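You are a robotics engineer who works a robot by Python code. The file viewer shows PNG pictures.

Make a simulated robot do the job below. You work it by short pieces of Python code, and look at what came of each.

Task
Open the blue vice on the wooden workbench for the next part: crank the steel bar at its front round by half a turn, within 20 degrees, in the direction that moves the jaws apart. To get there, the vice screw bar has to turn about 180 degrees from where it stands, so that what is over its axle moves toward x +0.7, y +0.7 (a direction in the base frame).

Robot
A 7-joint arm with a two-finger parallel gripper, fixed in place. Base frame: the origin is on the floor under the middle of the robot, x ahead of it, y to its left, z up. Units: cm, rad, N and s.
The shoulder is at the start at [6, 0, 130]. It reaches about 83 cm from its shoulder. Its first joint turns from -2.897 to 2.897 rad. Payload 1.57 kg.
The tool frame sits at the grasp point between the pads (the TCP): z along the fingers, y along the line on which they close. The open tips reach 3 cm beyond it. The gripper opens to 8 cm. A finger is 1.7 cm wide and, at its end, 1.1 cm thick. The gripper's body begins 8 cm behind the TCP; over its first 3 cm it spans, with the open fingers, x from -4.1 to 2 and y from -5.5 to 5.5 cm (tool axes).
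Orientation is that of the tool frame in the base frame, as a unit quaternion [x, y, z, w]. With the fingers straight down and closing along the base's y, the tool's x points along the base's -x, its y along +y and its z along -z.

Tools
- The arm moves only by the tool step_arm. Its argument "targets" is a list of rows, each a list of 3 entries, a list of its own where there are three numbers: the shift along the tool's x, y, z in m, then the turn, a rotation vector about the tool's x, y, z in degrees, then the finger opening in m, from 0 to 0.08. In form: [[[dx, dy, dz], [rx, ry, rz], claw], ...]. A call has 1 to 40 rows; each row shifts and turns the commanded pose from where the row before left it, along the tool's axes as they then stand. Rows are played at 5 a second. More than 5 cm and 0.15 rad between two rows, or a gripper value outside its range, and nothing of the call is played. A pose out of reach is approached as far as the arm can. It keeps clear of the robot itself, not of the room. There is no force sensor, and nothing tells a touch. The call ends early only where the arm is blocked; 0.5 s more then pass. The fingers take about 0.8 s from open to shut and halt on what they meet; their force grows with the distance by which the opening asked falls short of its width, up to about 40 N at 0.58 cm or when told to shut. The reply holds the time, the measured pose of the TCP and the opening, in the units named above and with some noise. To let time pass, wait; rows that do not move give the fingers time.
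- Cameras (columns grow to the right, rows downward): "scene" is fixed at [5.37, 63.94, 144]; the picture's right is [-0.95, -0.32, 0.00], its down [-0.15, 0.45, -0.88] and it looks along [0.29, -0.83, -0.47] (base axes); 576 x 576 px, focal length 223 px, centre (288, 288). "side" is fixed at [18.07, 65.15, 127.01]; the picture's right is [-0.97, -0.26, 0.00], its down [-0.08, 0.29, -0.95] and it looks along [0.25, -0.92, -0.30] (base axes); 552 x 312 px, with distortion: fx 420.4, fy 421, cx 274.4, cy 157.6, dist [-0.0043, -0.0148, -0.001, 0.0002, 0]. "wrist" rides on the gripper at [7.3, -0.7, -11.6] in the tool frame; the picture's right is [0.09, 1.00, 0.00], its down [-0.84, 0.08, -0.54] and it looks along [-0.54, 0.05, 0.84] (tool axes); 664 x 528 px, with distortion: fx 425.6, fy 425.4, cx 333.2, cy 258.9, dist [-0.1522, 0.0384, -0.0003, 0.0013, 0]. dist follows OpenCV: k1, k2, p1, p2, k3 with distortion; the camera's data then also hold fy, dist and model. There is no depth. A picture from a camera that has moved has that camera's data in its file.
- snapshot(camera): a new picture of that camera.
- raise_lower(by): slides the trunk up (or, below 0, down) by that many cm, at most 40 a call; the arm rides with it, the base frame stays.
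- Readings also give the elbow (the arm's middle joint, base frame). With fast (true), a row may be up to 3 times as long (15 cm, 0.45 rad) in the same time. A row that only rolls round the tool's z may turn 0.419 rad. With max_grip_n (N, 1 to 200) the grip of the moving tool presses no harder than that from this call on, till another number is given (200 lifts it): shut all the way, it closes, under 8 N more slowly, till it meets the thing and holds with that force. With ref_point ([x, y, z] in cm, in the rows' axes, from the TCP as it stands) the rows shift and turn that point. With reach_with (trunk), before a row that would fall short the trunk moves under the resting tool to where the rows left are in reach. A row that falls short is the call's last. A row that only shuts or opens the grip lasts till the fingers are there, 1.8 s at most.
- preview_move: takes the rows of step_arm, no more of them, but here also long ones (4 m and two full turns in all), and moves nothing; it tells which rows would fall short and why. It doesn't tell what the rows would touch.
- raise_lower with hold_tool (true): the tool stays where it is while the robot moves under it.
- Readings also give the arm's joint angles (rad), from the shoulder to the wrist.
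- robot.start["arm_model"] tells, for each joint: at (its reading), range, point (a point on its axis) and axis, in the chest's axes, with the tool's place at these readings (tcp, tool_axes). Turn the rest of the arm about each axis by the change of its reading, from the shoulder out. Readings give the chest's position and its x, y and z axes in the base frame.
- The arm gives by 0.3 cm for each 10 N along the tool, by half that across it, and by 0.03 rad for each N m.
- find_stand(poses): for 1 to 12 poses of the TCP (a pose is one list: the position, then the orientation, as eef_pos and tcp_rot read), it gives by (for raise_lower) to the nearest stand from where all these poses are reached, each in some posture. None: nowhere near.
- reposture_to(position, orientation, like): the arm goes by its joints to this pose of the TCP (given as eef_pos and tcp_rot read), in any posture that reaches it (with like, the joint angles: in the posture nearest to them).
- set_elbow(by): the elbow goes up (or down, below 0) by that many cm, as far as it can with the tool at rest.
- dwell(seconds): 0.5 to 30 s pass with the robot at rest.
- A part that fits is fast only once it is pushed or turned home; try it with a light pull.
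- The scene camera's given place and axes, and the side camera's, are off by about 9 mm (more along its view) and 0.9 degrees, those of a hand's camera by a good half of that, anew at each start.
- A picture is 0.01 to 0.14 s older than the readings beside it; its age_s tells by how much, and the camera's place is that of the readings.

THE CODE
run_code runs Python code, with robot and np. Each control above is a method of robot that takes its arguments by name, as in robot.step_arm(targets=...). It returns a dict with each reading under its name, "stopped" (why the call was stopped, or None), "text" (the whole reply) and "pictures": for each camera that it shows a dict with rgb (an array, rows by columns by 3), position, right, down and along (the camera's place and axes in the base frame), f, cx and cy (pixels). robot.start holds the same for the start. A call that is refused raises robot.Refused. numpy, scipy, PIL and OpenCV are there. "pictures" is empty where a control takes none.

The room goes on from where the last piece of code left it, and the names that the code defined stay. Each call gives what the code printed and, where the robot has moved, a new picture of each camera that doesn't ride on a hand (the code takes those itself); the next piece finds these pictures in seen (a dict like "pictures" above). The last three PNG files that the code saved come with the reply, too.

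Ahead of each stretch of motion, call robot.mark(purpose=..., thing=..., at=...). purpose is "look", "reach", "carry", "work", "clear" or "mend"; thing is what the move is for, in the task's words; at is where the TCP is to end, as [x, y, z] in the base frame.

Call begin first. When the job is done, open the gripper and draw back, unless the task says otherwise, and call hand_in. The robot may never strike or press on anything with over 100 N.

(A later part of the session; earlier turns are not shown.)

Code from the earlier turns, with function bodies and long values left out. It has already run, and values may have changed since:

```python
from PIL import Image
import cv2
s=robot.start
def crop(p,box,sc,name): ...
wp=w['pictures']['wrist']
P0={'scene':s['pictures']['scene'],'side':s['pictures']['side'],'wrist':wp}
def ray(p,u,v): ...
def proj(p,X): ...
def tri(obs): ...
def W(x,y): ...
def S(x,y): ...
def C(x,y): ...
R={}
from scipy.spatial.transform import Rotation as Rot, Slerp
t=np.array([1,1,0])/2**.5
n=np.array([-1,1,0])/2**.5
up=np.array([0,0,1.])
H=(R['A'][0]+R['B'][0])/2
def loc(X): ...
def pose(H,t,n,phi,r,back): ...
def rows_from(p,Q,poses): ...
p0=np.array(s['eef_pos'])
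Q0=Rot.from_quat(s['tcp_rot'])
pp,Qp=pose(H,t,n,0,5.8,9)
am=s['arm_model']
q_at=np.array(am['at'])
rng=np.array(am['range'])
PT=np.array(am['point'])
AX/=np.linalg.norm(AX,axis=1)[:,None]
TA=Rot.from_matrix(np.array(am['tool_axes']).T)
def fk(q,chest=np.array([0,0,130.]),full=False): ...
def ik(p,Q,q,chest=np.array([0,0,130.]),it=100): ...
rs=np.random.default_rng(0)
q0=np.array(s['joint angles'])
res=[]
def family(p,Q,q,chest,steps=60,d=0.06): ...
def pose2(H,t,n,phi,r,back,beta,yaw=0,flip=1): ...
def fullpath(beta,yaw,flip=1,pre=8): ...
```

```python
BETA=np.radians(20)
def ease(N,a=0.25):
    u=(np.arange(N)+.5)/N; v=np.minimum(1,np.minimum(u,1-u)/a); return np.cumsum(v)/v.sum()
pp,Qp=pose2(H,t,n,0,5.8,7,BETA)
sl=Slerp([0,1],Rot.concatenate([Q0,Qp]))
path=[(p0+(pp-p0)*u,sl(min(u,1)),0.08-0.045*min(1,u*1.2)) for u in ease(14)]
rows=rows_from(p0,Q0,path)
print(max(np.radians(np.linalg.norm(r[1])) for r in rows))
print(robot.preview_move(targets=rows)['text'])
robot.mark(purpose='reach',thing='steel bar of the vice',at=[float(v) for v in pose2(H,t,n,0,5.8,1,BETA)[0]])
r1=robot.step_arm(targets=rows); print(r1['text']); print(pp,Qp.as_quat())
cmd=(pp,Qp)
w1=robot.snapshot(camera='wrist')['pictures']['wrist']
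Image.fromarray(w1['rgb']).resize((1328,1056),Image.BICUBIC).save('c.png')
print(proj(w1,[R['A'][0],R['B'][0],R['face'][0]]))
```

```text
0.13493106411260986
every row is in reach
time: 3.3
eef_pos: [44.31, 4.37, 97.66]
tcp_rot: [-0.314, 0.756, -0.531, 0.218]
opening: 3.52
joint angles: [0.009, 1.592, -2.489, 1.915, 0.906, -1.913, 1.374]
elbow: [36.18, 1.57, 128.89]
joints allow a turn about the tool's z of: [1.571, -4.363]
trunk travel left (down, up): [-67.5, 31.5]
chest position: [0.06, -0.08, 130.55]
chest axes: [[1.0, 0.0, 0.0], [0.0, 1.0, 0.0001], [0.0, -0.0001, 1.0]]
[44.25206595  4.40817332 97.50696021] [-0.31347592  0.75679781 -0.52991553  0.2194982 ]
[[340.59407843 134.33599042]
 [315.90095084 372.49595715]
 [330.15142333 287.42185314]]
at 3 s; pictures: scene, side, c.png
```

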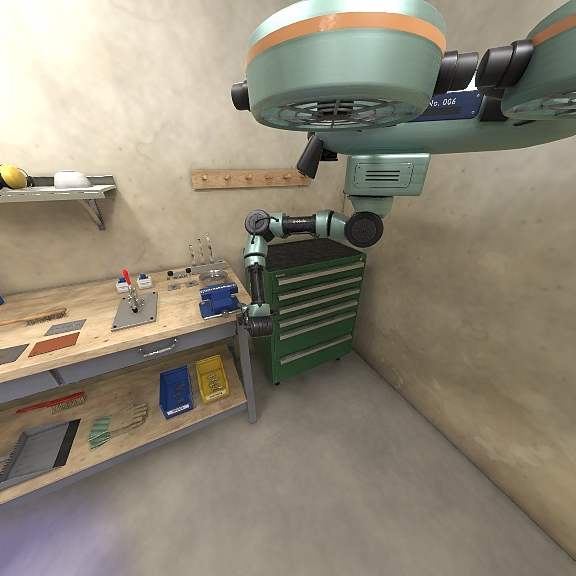

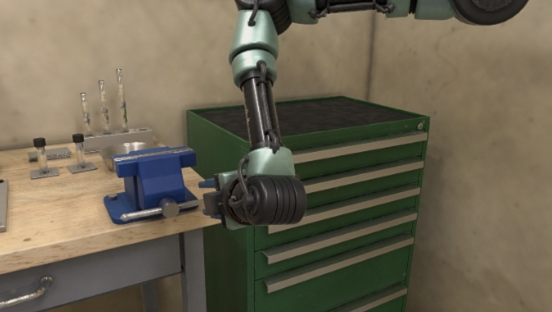

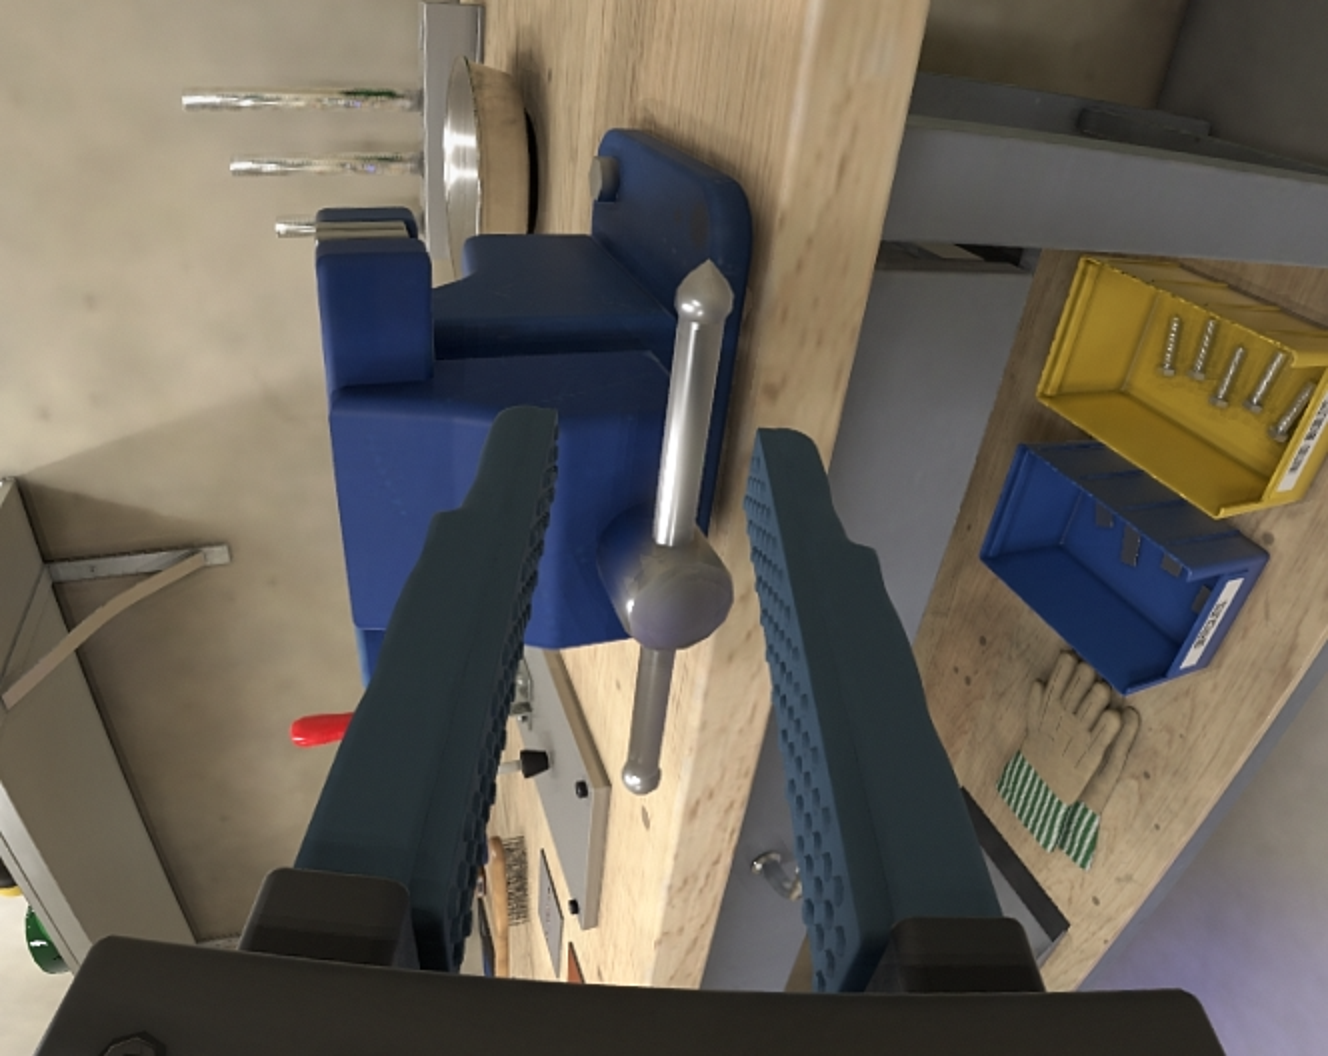

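```python
crop(w1,(230,110,430,410),4,'a.png')
im=Image.new('RGB',(1200,600))
im.paste(Image.fromarray(wp['rgb']).crop((160,180,260,280)).resize((600,600),Image.BICUBIC),(0,0))
im.paste(Image.fromarray(wp['rgb']).crop((405,200,505,300)).resize((600,600),Image.BICUBIC),(600,0)); im.save('b.png')
crop(wp,(215,215,385,385),6,'c.png')
p1=np.array(r1['eef_pos']);Q1=Rot.from_quat(r1['tcp_rot'])
for p,pe,Qe,g in ((wp,p0,Q0,7.99),(w1,p1,Q1,3.52)):
    print(Qe.inv().apply(p['position']-pe))
    for sx in (0.85,-0.85):
        print(g,sx,np.round(proj(p,[pe+Qe.apply([sx,sy*g/2,3]) for sy in (-1,1)]),1).tolist())
```

```text
[  7.12        -0.54623888 -11.88111624]
7.99 0.85 [[227.9, 176.7], [437.6, 195.0]]
7.99 -0.85 [[229.2, 216.9], [428.5, 233.5]]
[  7.18906581  -0.64939583 -11.68438778]
3.52 0.85 [[287.6, 186.0], [381.5, 193.8]]
3.52 -0.85 [[286.1, 226.2], [375.1, 233.2]]
at 3 s; pictures: a.png, b.png, c.png
```

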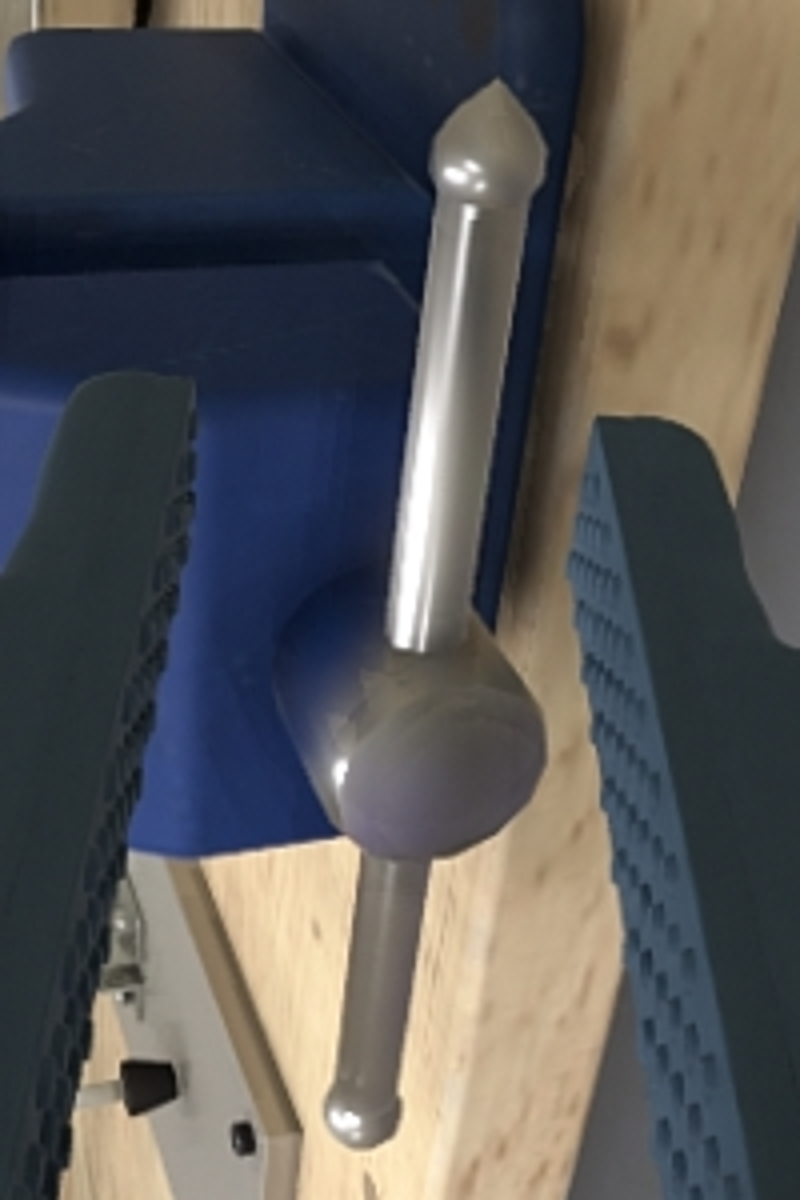

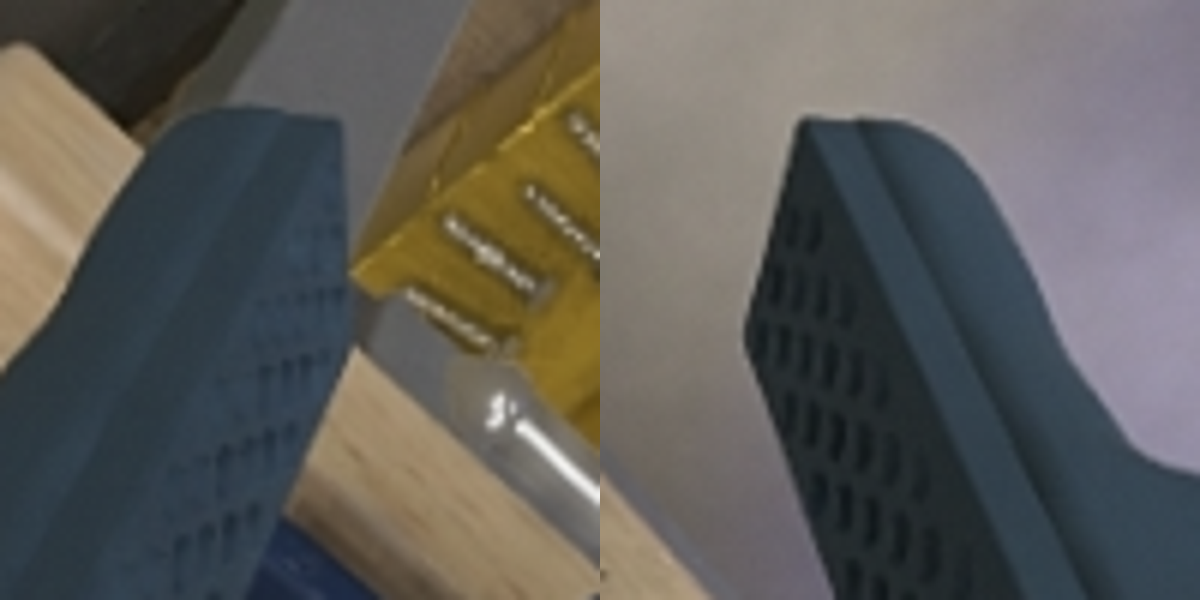

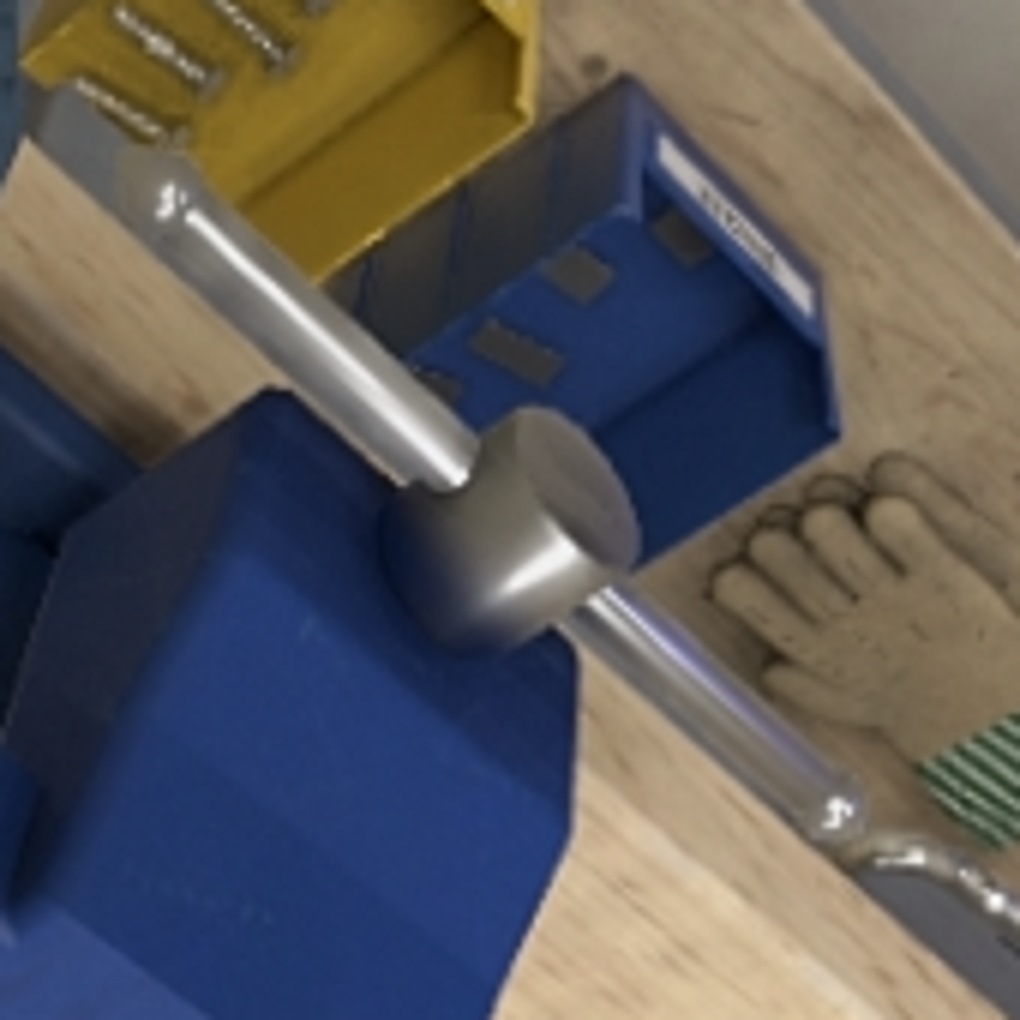

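```python
im=Image.new('RGB',(1500,900))
im.paste(Image.fromarray(wp['rgb']).crop((200,150,450,450)).resize((750,900),Image.BICUBIC),(0,0))
im.paste(Image.fromarray(w1['rgb']).crop((414,100,664,400)).resize((750,900),Image.BICUBIC),(750,0)); im.save('a.png')
crop(w1,(130,40,400,340),4,'b.png')
crop(w1,(230,300,460,500),5,'c.png')
```

```text
at 3 s; pictures: a.png, b.png, c.png
```

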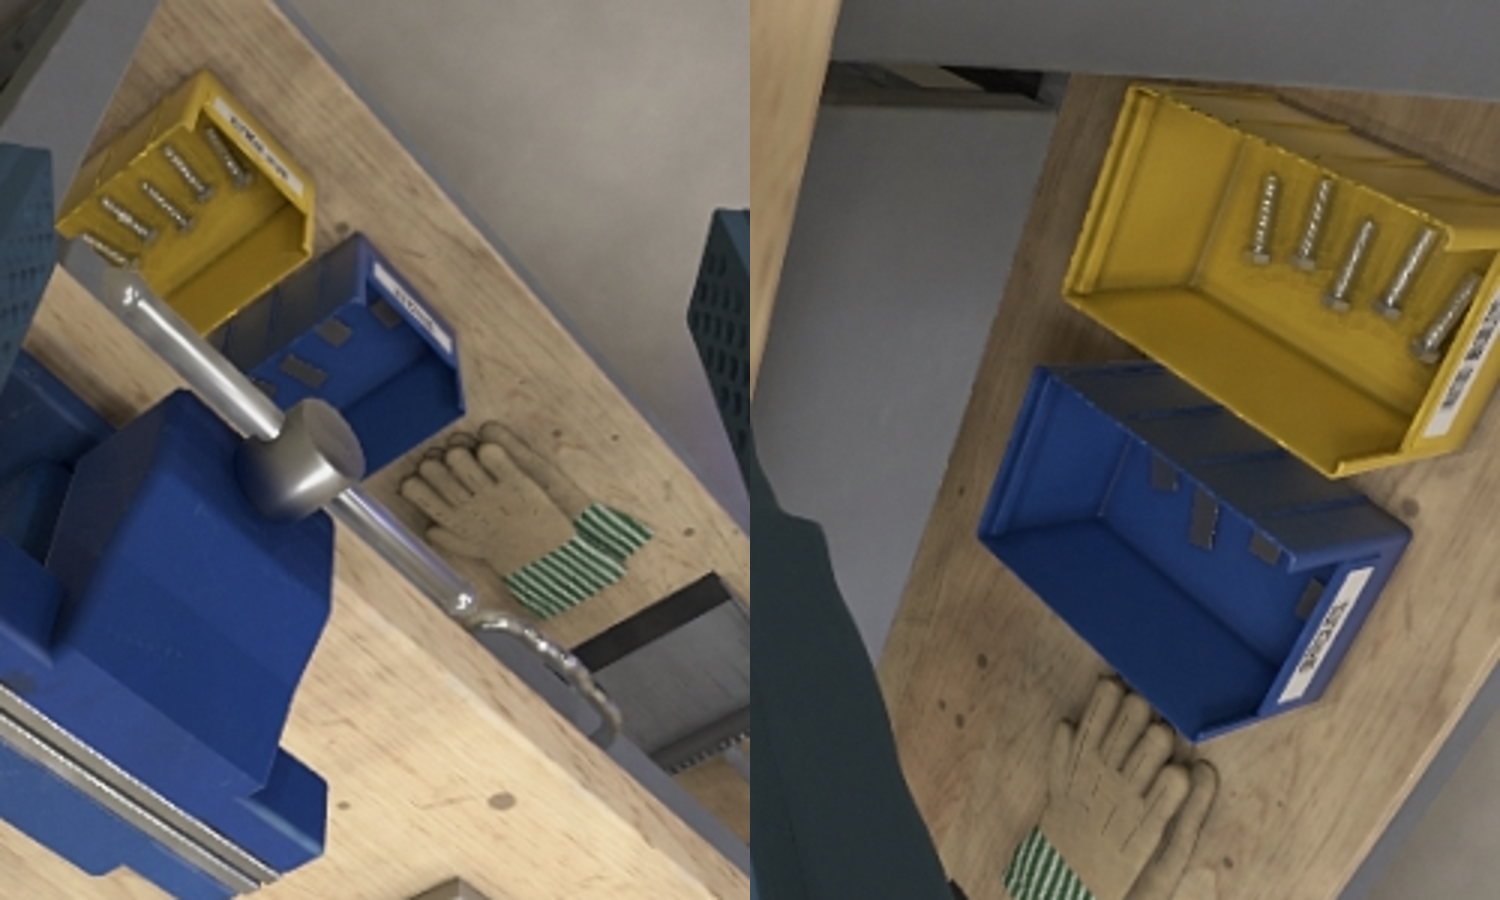

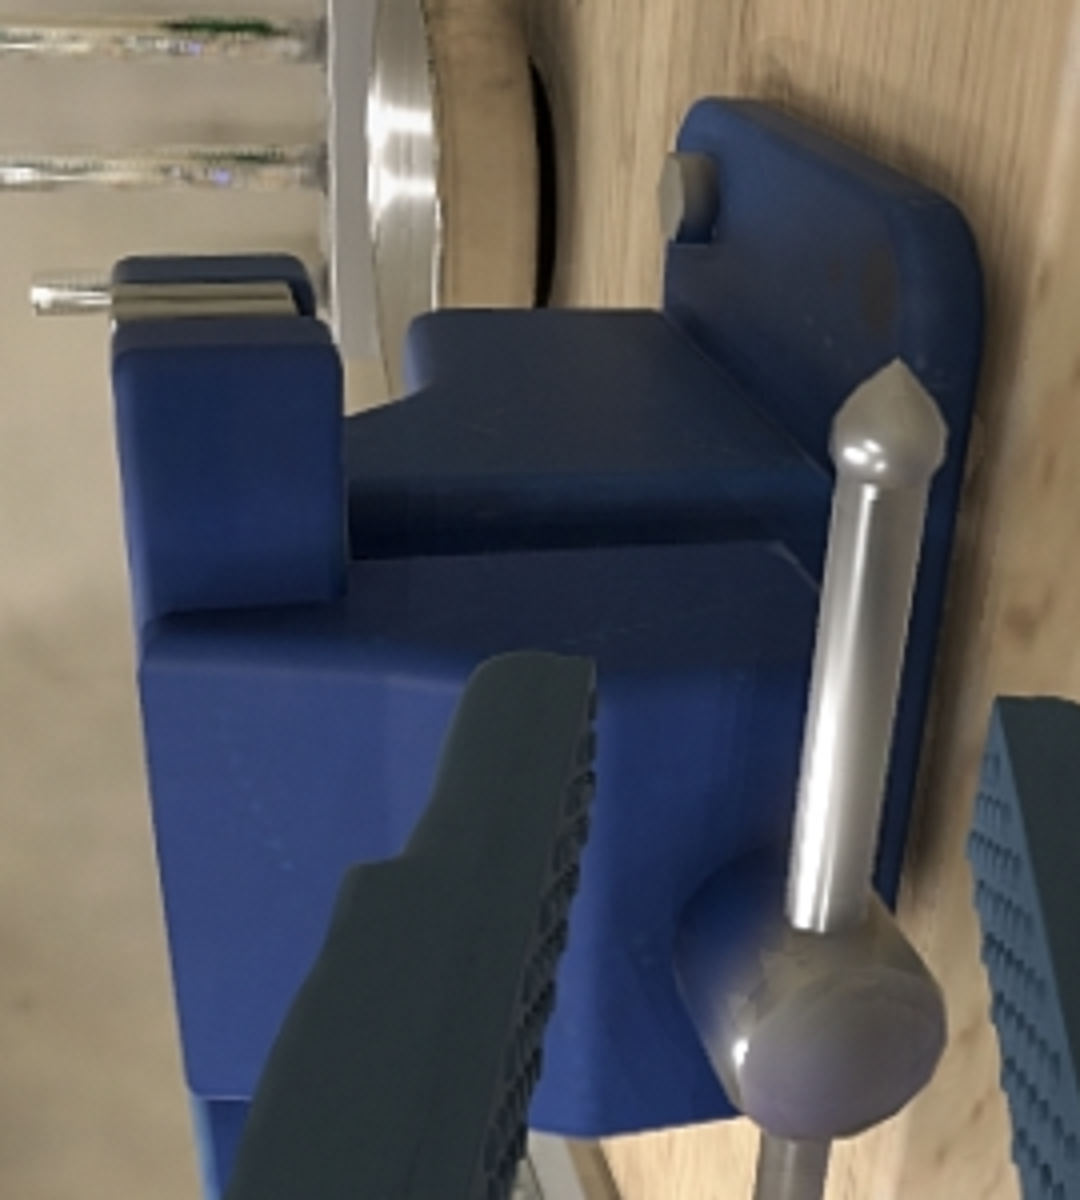

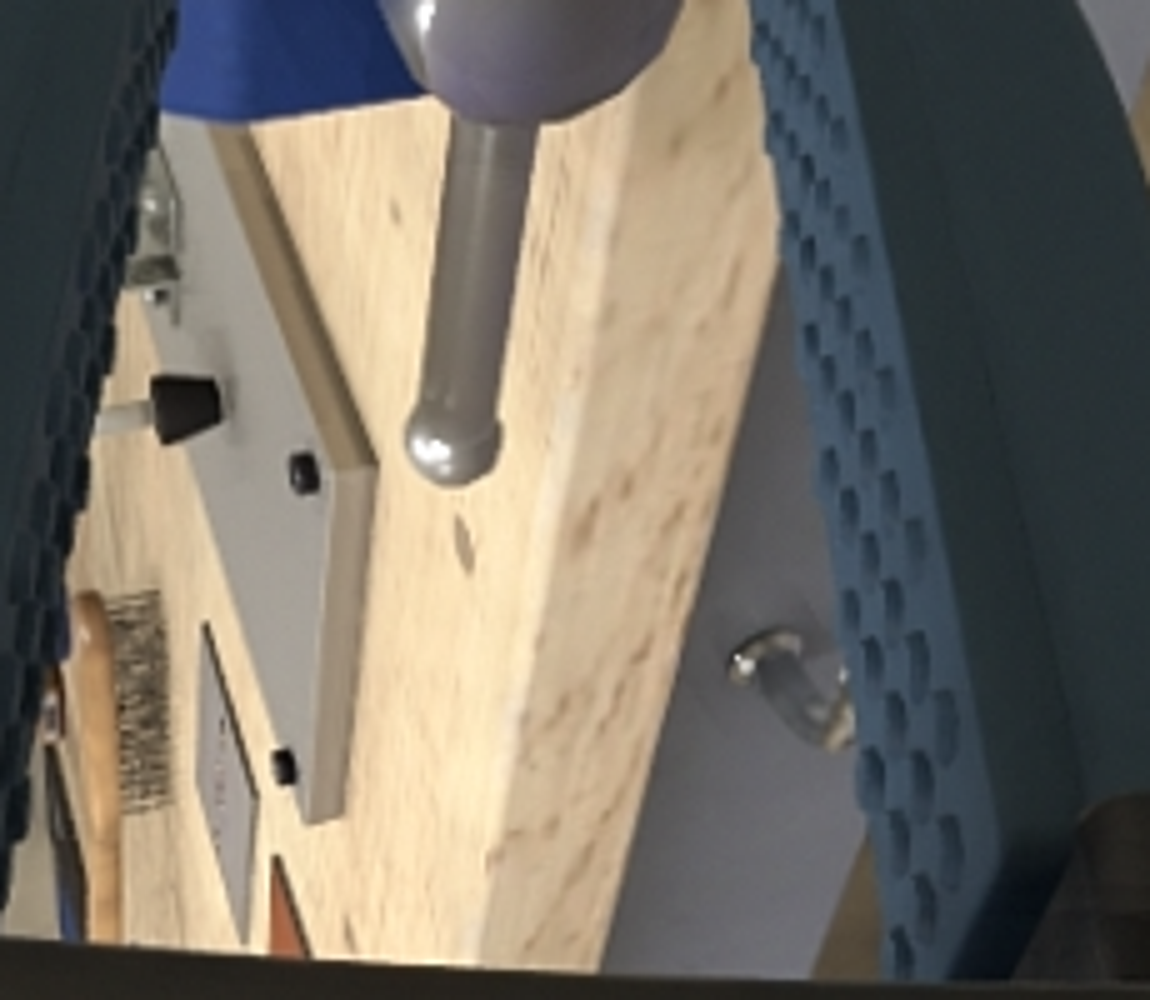

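```python
from scipy.optimize import least_squares
def px(x0,y0,sc): return lambda x,y:(x0+(x+.5)/sc-.5,y0+(y+.5)/sc-.5)
a0=px(200,150,3); a1=lambda x,y:px(414,100,3)(x-750,y); c0=px(215,215,6); c1=px(230,110,4); d1=px(230,300,5); w4=px(150,210,4)
sd=px(90,130,7); sc_=px(185,265,12)
obs={'A':{'w0':c0(163,193),'w1':c1(489,158),'side':sd(838,490),'scene':sc_(708,523)},
'B':{'w0':c0(830,808),'w1':d1(454,442),'side':sd(242,612),'scene':sc_(238,645)},
'face':{'w0':c0(585,495),'w1':c1(443,772),'side':sd(570,562),'scene':sc_(487,592)},
'knot1':{'w0':a0(341,229),'w1':a1(1409,508)},
'knot2':{'w0':a0(558,429),'w1':a1(1228,862)},
'knot3':{'w0':a0(501,801),'w1':d1(463,543)},
'knot4':{'w0':a0(343,805),'w1':d1(395,210)},
'scr1':{'w0':w4(808,990),'w1':d1(303,473)},
'scr2':{'w0':(401.5,490.5),'w1':d1(284,766)},
'pl':{'w0':w4(812,930),'w1':d1(377,465)},
'bin1':{'w0':a0(464,414),'w1':a1(1197,741)},
'bin2':{'w0':a0(360,233),'w1':a1(1409,533)},
'bin3':{'w0':a0(310,256),'w1':a1(1335,476)},
'pc':{'w0':a0(333,331),'w1':a1(1267,548)},
'bolt':{'w0':a0(241,180),'w1':a1(1425,352)},
'jawB':{'w0':w4(570,930),'side':sd(185,218),'scene':sc_(190,338)},
'jawA':{'w0':w4(75,585),'side':sd(722,140),'scene':sc_(615,245),'w1':px(130,40,4)(112,318)},
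}
fing=[('w0',7.99,1,-1,(216.6,199.6)),('w0',7.99,-1,-1,(218.6,237.1)),('w0',7.99,1,1,(438.4,219.3)),('w0',7.99,-1,1,(428.8,255.4)),
('w1',3.52,1,-1,c1(193,377)),('w1',3.52,1,1,c1(597,417)),('w1',3.52,-1,1,c1(568,565))]
cams={'w0':wp,'w1':w1,'side':P0['side'],'scene':P0['scene']}
tp={'w0':(p0,Q0),'w1':(p1,Q1)}
def adj(p,dp,dr):
    Rr=Rot.from_rotvec(dr); o=dict(p); o['position']=p['position']+dp
    for k in('right','down','along'): o[k]=Rr.apply(p[k])
    return o
names=list(obs)
X0=np.array([tri([(cams[c],*uv) for c,uv in obs[k].items()])[0] for k in names])
def getc(x):
    cs={}
    for i,c in enumerate(('w0','w1')):
        Q=tp[c][1]; cs[c]=adj(cams[c],Q.apply(x[0:3])+x[18+6*i:21+6*i],Q.apply(x[3:6])+x[21+6*i:24+6*i])
    cs['side']=adj(cams['side'],x[6:9],x[9:12]); cs['scene']=adj(cams['scene'],x[12:15],x[15:18]); return cs
def resid(x,wf):
    cs=getc(x); X=x[34:].reshape(-1,3); r=[]
    for k,Xi in zip(names,X):
        for c,uv in obs[k].items(): r+=list((proj(cs[c],Xi)[0]-uv)/(0.8 if k[:3]!='jaw' else 1.5))
    for c,g,sx,sy,uv in fing:
        pe,Qe=tp[c]; cc=adj(cams[c],Qe.apply(x[0:3]),Qe.apply(x[3:6]))
        cc['position']=pe+Qe.apply(np.array([7.2,-0.65,-11.7])+x[0:3])
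        r+=list(wf*(proj(cc,pe+Qe.apply([sx*(0.85+x[30])+x[33],sy*(g/2+x[31]),3+x[32]]))[0]-uv)/1.5)
    r+=list(x[0:3]/.35)+list(x[3:6]/.006)+list(x[6:9]/.6)+list(x[9:12]/.01)+list(x[12:15]/.6)+list(x[15:18]/.01)
    r+=list(x[18:21]/.1)+list(x[21:24]/.003)+list(x[24:27]/.1)+list(x[27:30]/.003)+[x[30]/.1,x[31]/.1,x[32]/.3,x[33]/.1]
    r+=[(X[0,2]-X[1,2])/.3]
    return np.array(r)
for wf in (0,1):
    sol=least_squares(resid,np.r_[np.zeros(34),X0.ravel()],args=(wf,),loss='soft_l1',x_scale='jac')
    x=sol.x;X=x[34:].reshape(-1,3)
    print('cost',sol.cost,'mount',np.round(x[:3],2),np.round(np.degrees(x[3:6]),2),'fing',np.round(x[30:34],2))
    print('side',np.round(x[6:9],2),np.round(np.degrees(x[9:12]),2),'scene',np.round(x[12:15],2),np.round(np.degrees(x[15:18]),2),np.round(x[18:30],3))
    for k in ('A','B','face','jawA','jawB'): print(k,np.round(X[names.index(k)],2),loc(X[names.index(k)]))
    print(np.round(resid(x,wf),1))
```

```text
cost 9.926060027564986 mount [ 0.19 -0.12  0.62] [-0.38  0.06 -0.61] fing [0. 0. 0. 0.]
side [-0.27 -0.03 -0.54] [ 0.3   0.73 -0.16] scene [0.13 0.16 0.14] [ 0.02 -0.31  0.21] [-0.017  0.012 -0.006  0.002 -0.     0.     0.021 -0.016  0.013 -0.001
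  0.001 -0.   ]
A [47.4  -1.16 94.68] [-7.52  0.42 -0.43]
B [58.14  9.61 94.68] [ 7.7   0.44 -0.43]
face [52.    4.96 94.7 ] [ 0.07  1.49 -0.41]
jawA [ 52.46  -5.56 102.63] [-7.05 -6.27  7.51]
jawB [ 62.49   4.26 102.55] [ 6.99 -6.42  7.43]
[ 0.3  0.2  0.  -0.2 -0.  -0.1  0.   0.2  1.4  0.3  0.  -0.6  0.4  0.2
 -0.2 -0.2 -0.9 -0.3 -0.2  0.4 -0.1  0.2  0.1  0.6  0.   0.   0.  -0.
 -0.4  0.   0.1  0.3  0.4 -0.  -0.  -0.3  0.1  0.  -0.  -0.   0.1  0.
 -0.  -0.1 -0.6  0.   0.1  0.5 -0.  -0.   0.   0.   0.2  0.  -0.  -0.1
 -0.4 -0.1  0.   0.3 -0.3 -0.1 -0.   0.3  1.8  0.2 -0.  -0.9  0.2  0.1
  0.  -0.2  0.  -0.2 -0.1 -0.  -0.3 -0.7 -0.7 -0.6 -0.3 -0.1  0.1 -0.5
 -0.1  0.6  0.  -0.   0.  -0.   0.  -0.   0.  -0.   0.  -0.   0.  -0.
  0.  -0.   0.5 -0.3  1.8 -1.1  0.2 -1.8 -0.5 -0.  -0.9  0.5  1.3 -0.3
  0.2  0.3  0.2  0.  -0.5  0.4 -0.2  0.1 -0.1  0.6 -0.1  0.1  0.2 -0.2
  0.1 -0.5  0.2 -0.1  0.   0.   0.   0.  -0. ]
cost 12.140453886625783 mount [0.28 0.05 0.63] [-0.37  0.1  -0.63] fing [-0.05  0.06 -0.2  -0.04]
side [-0.32  0.04 -0.56] [ 0.34  0.83 -0.16] scene [0.11 0.19 0.11] [ 0.06 -0.26  0.21] [-0.03  -0.049 -0.019  0.001 -0.    -0.001  0.036  0.041  0.028 -0.002
  0.     0.001]
A [47.32 -1.14 94.54] [-7.55  0.49 -0.57]
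B [58.1   9.64 94.53] [ 7.69  0.49 -0.59]
face [51.94  4.99 94.55] [ 0.05  1.55 -0.56]
jawA [ 52.42  -5.55 102.5 ] [-7.07 -6.24  7.38]
jawB [ 62.44   4.31 102.43] [ 7.   -6.35  7.31]
[ 0.1  0.2  0.1 -0.1  0.1 -0.1  0.1  0.2  1.   0.3 -0.  -0.5  0.4  0.2
 -0.2 -0.2 -1.3 -0.4 -0.2  0.5 -0.2  0.2  0.1  0.7  0.1  0.  -0.  -0.1
 -0.4  0.   0.1  0.3  0.3 -0.  -0.  -0.2  0.   0.  -0.  -0.   0.1  0.
 -0.  -0.1 -0.6  0.   0.1  0.5 -0.  -0.   0.   0.   0.2  0.  -0.  -0.1
 -0.4 -0.1  0.   0.3 -0.3 -0.1 -0.   0.2  1.9  0.2 -0.  -0.9  0.4  0.2
  0.  -0.3  0.  -0.2 -0.1 -0.1 -0.3 -0.8 -0.8 -0.7 -0.3 -0.1  0.1 -0.5
 -0.   0.6  0.5 -0.6  0.2  0.   0.4 -0.1  0.4  0.1 -0.2  0.6 -0.6 -0.2
 -0.1 -0.   0.8  0.1  1.8 -1.1  0.3 -1.8 -0.5  0.1 -0.9  0.6  1.4 -0.3
  0.2  0.3  0.2  0.1 -0.4  0.4 -0.3 -0.5 -0.2  0.3 -0.  -0.3  0.4  0.4
  0.3 -0.7  0.2  0.2 -0.5  0.6 -0.7 -0.4  0.1]
at 3 s; pictures: none, as the robot has not moved
```

```python
H=np.array([52.72,4.24,94.57])
def vice_clear(P):
    L=np.stack([(P-H)@t,(P-H)@n,(P-H)@up],1)
    zz=np.linspace(-1,8,91); nn=np.interp(zz,[-1,2.4,4.93,8],[-1.95,-1.95,-3.15,-4.05])
    dn=np.min(np.hypot(np.maximum(L[:,1,None]-nn,0),L[:,2,None]-zz),1)
    return np.hypot(dn,np.maximum(np.abs(L[:,0])-3.7,0)).min()
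g=np.array([[a,b,c] for a in np.linspace(-.85,.85,5) for b in np.linspace(-1.6,1.6,9) for c in (3,2.5)])
for r_,bk in ((5.8,1),(5.8,1.5),(5.9,1.5),(5.9,1.7)):
    print(r_,bk,[round(vice_clear((lambda p,Q:p+Q.apply(g))(*pose2(H,t,n,np.radians(ph),r_,bk,BETA))),2) for ph in range(0,181,10)])
RG,BK=5.85,1.5
pc=pp+np.array([.07,.02,.1]);Qc=Qp
pg,Qg=pose2(H,t,n,0,RG,BK,BETA)
inn=[(pc+(pg-pc)*u,Qg,0.035) for u in ease(5,.4)]
PH=np.pi*ease(26,.15)
crank=[(*pose2(H+n*0.2*ph/np.pi,t,n,ph,RG,BK,BETA),0.0) for ph in PH]
out=[(*pose2(H,t,n,np.pi,RG,10,BETA),0.035)]
print(pg,robot.preview_move(targets=rows_from(pc,Qc,inn+crank+out))['text'])
print(max(np.radians(np.linalg.norm(r[1])) for r in rows_from(pg,Qg,crank)))
```

```text
5.8 1 [np.float64(1.25), np.float64(0.91), np.float64(0.43), np.float64(0.05), np.float64(0.3), np.float64(0.54), np.float64(0.76), np.float64(0.95), np.float64(1.08), np.float64(1.15), np.float64(1.08), np.float64(0.95), np.float64(0.76), np.float64(0.54), np.float64(0.3), np.float64(0.05), np.float64(0.43), np.float64(0.91), np.float64(1.25)]
5.8 1.5 [np.float64(1.25), np.float64(0.91), np.float64(0.48), np.float64(0.55), np.float64(0.79), np.float64(1.04), np.float64(1.25), np.float64(1.45), np.float64(1.58), np.float64(1.65), np.float64(1.58), np.float64(1.45), np.float64(1.25), np.float64(1.04), np.float64(0.79), np.float64(0.55), np.float64(0.48), np.float64(0.91), np.float64(1.25)]
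5.9 1.5 [np.float64(1.35), np.float64(1.01), np.float64(0.57), np.float64(0.57), np.float64(0.83), np.float64(1.08), np.float64(1.29), np.float64(1.49), np.float64(1.62), np.float64(1.69), np.float64(1.62), np.float64(1.49), np.float64(1.29), np.float64(1.08), np.float64(0.83), np.float64(0.57), np.float64(0.57), np.float64(1.01), np.float64(1.35)]
5.9 1.7 [np.float64(1.36), np.float64(1.04), np.float64(0.67), np.float64(0.77), np.float64(1.03), np.float64(1.27), np.float64(1.49), np.float64(1.69), np.float64(1.82), np.float64(1.89), np.float64(1.82), np.float64(1.69), np.float64(1.49), np.float64(1.27), np.float64(1.03), np.float64(0.77), np.float64(0.67), np.float64(1.04), np.float64(1.36)]
[47.58673079  1.10011987 95.08303021] every row is in reach
0.15112487677382144
at 3 s; pictures: scene, side
```

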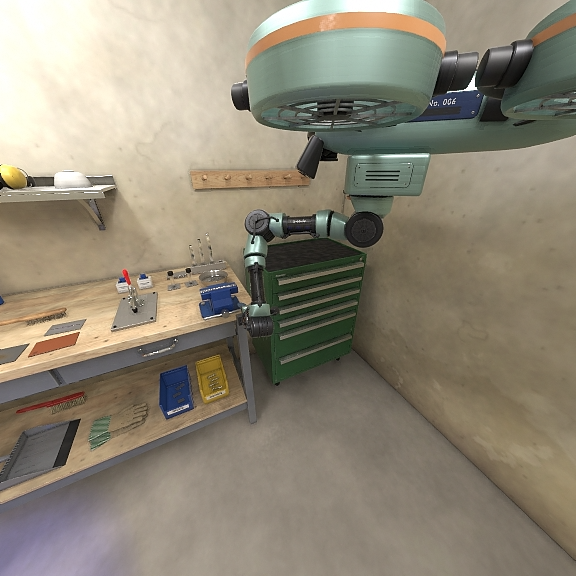

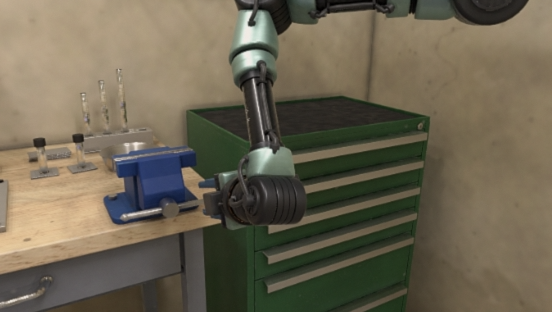

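```python
RG,BK=5.85,1.55
pg,Qg=pose2(H,t,n,0,RG,BK,BETA)
inn=[(pc+(pg-pc)*u,Qg,0.035) for u in ease(5,.4)]+[(pg,Qg,0.035),(pg,Qg,0.0)]
robot.mark(purpose='reach',thing='steel bar of the vice',at=[float(v) for v in pg])
r2=robot.step_arm(targets=rows_from(pc,Qc,inn)); print(r2['text']); print(pg,Qg.as_quat())
w2=robot.snapshot(camera='wrist')['pictures']['wrist']
def fixw(p,r):
    Q=Rot.from_quat(r['tcp_rot']); return adj(p,Q.apply(x[0:3]),Q.apply(x[3:6]))
def show(p,r,pts,name,box=(0,0,664,528),sc=2):
    im=np.array(Image.fromarray(p['rgb']).crop(box).resize(((box[2]-box[0])*sc,(box[3]-box[1])*sc),Image.BICUBIC))
    for u,v in proj(fixw(p,r),pts): cv2.drawMarker(im,(int((u+.5-box[0])*sc),int((v+.5-box[1])*sc)),(255,0,0),0,10,1)
    Image.fromarray(im).save(name)
show(w2,r2,[H-7.62*t,H+7.62*t,H+1.06*n],'c.png')
```

```text
time: 5.2
eef_pos: [47.54, 1.17, 95.11]
tcp_rot: [-0.313, 0.758, -0.53, 0.217]
opening: 0.94
joint angles: [0.066, 1.567, -2.567, 1.815, 0.81, -1.792, 1.325]
elbow: [35.92, -0.45, 127.9]
joints allow a turn about the tool's z of: [1.92, -4.189]
trunk travel left (down, up): [-68.0, 31.0]
chest position: [0.07, -0.07, 130.55]
chest axes: [[1.0, 0.0, -0.0001], [0.0, 1.0, 0.0], [0.0001, 0.0, 1.0]]
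[47.55350764  1.13334302 95.10013122] [-0.31347592  0.75679781 -0.52991553  0.2194982 ]
at 5 s; pictures: scene, side, c.png
```

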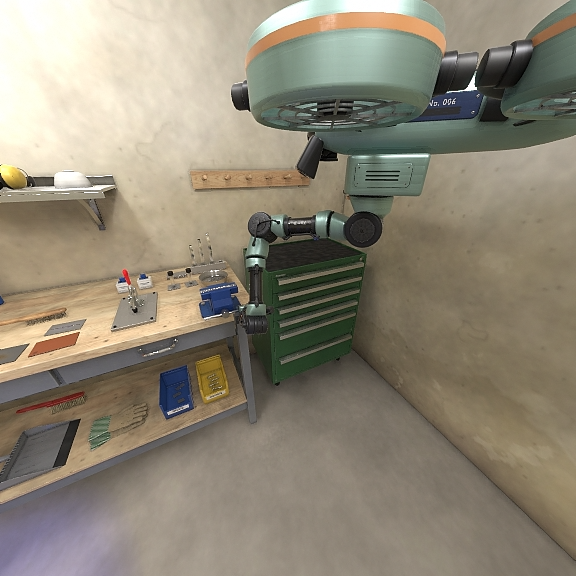

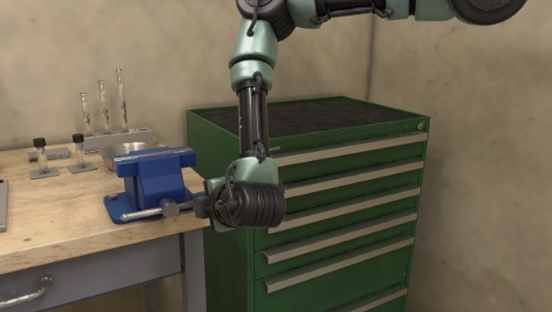

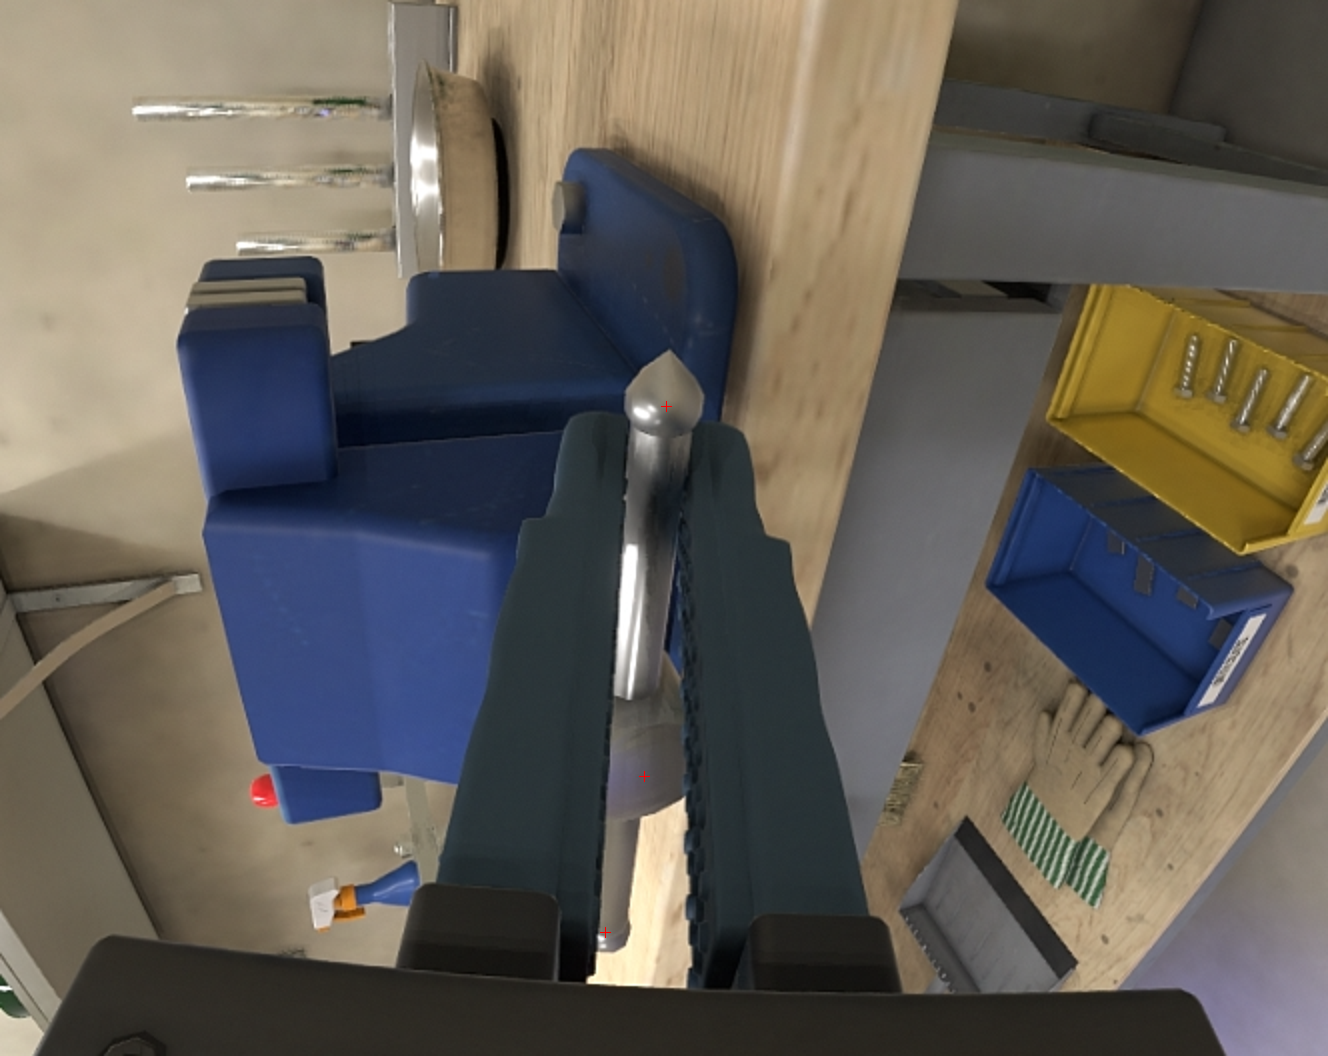

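```python
PH=np.pi*ease(28,.15)
crank=[(*pose2(H+n*0.2*ph/np.pi,t,n,ph,RG,BK,BETA),0.0) for ph in PH]
rows=rows_from(pg,Qg,crank)
print(max(np.radians(np.linalg.norm(r[1])) for r in rows))
pv=robot.preview_move(targets=rows)['text']; print(pv)
assert 'every row is in reach' in pv
pe,Qe=crank[-1][:2]
robot.mark(purpose='work',thing='steel bar of the vice',at=[float(v) for v in pe])
r3=robot.step_arm(targets=rows); print(r3['stopped'],r3['text']); print(pe,Qe.as_quat())
w3=robot.snapshot(camera='wrist')['pictures']['wrist']
H3=H+0.2*n
show(w3,r3,[H3-7.62*t,H3+7.62*t,H3+1.06*n],'c.png')
```

```text
0.14030752231797003
every row is in reach
None time: 11.3
eef_pos: [55.48, 9.3, 95.26]
tcp_rot: [0.762, 0.303, 0.214, 0.531]
opening: 0.97
joint angles: [-0.07, 1.431, -2.36, 1.333, 0.782, -1.738, -2.15]
elbow: [35.06, 4.17, 124.21]
joints allow a turn about the tool's z of: [6.109, -0.873]
trunk travel left (down, up): [-68.0, 31.0]
chest position: [-0.01, -0.01, 130.56]
chest axes: [[1.0, 0.0, 0.0006], [0.0, 1.0, 0.0005], [-0.0006, -0.0005, 1.0]]
[55.68523563  9.54791371 95.10013122] [0.75679781 0.31347592 0.2194982  0.52991553]
at 11 s; pictures: scene, side, c.png
```

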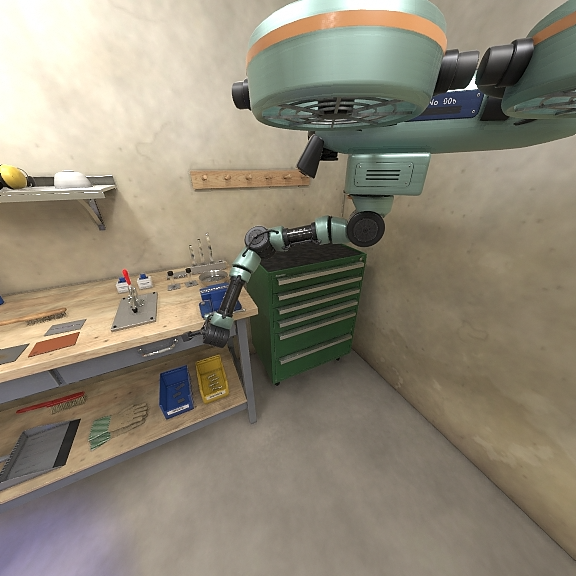

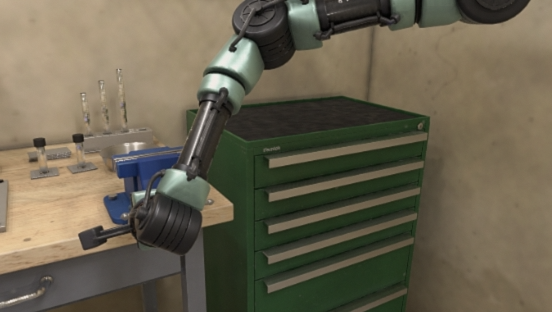

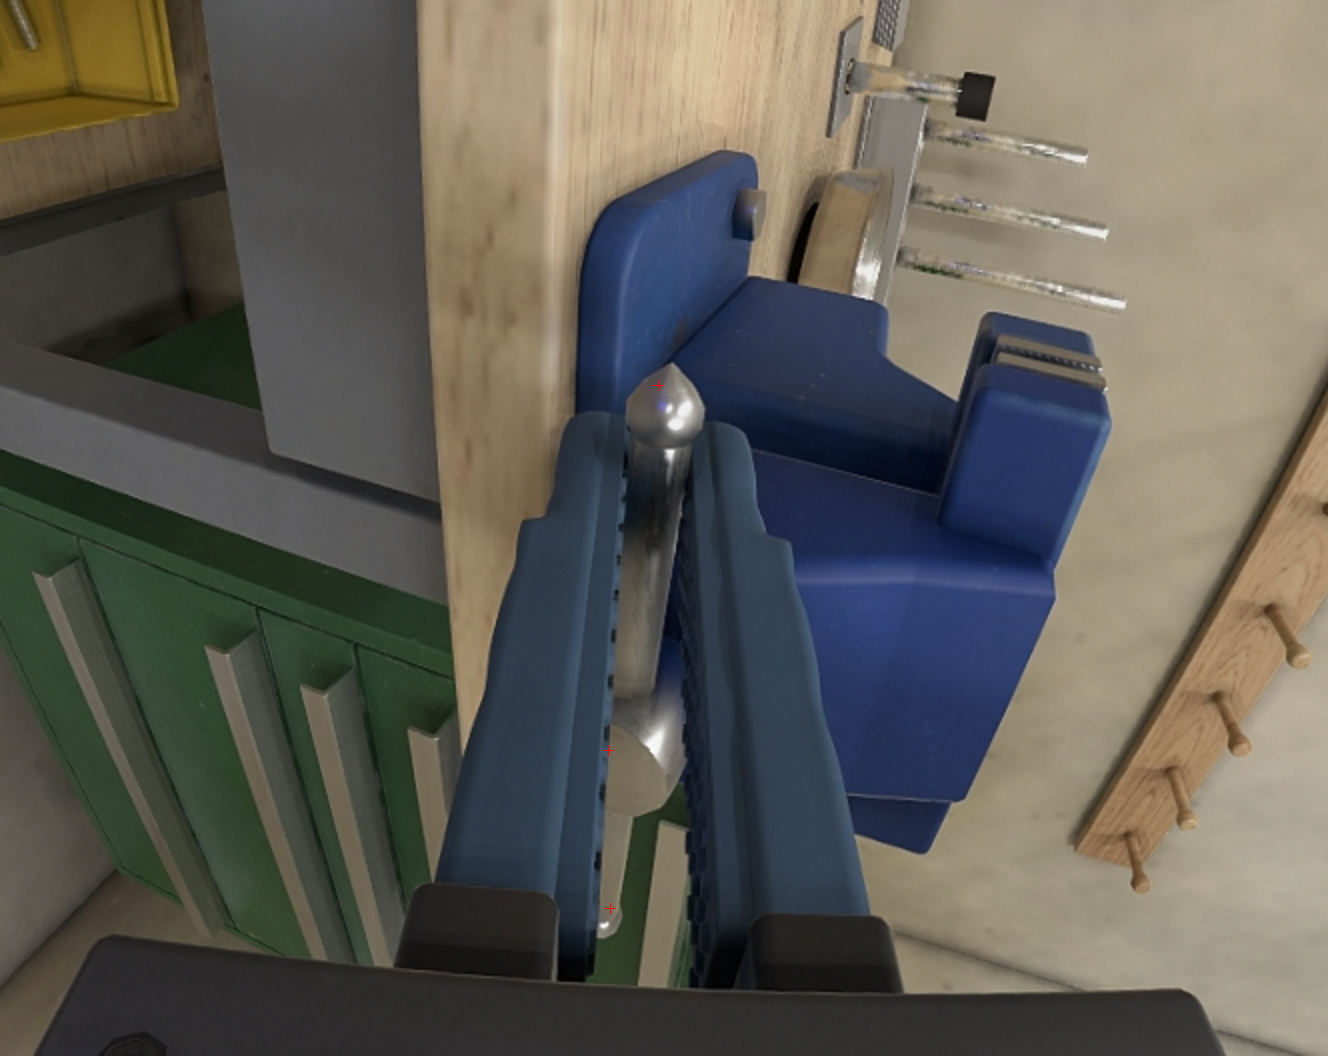

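```python
d=Qe.apply([0,0,1.])
pf=pe-11*d+np.array([0,0,2.])
out=[(pe,Qe,0.035)]+[(pe-11*u*d+np.array([0,0,2.])*max(0,(u-.3)/.7),Qe,0.035+0.045*min(1,max(0,(u-.15)/.7))) for u in ease(7,.35)]
rows=rows_from(pe,Qe,out)
pv=robot.preview_move(targets=rows)['text']; print(pv)
assert 'every row is in reach' in pv
robot.mark(purpose='clear',thing='steel bar of the vice',at=[float(v) for v in pf])
r4=robot.step_arm(targets=rows); print(r4['stopped'],r4['text'])
w4p=robot.snapshot(camera='wrist')['pictures']['wrist']
show(w4p,r4,[H3-7.62*t,H3+7.62*t,H3+1.06*n],'c.png')
```

```text
every row is in reach
None time: 13.6
eef_pos: [48.54, 16.86, 100.7]
tcp_rot: [0.756, 0.313, 0.221, 0.531]
opening: 7.76
joint angles: [-0.183, 1.497, -2.215, 1.525, 0.885, -2.0, -2.093]
elbow: [34.95, 7.92, 126.42]
joints allow a turn about the tool's z of: [5.061, -1.047]
trunk travel left (down, up): [-68.0, 31.0]
chest position: [-0.03, 0.08, 130.56]
chest axes: [[1.0, 0.0, 0.0], [0.0, 1.0, 0.0], [0.0, 0.0, 1.0]]
at 14 s; pictures: scene, side, c.png
```

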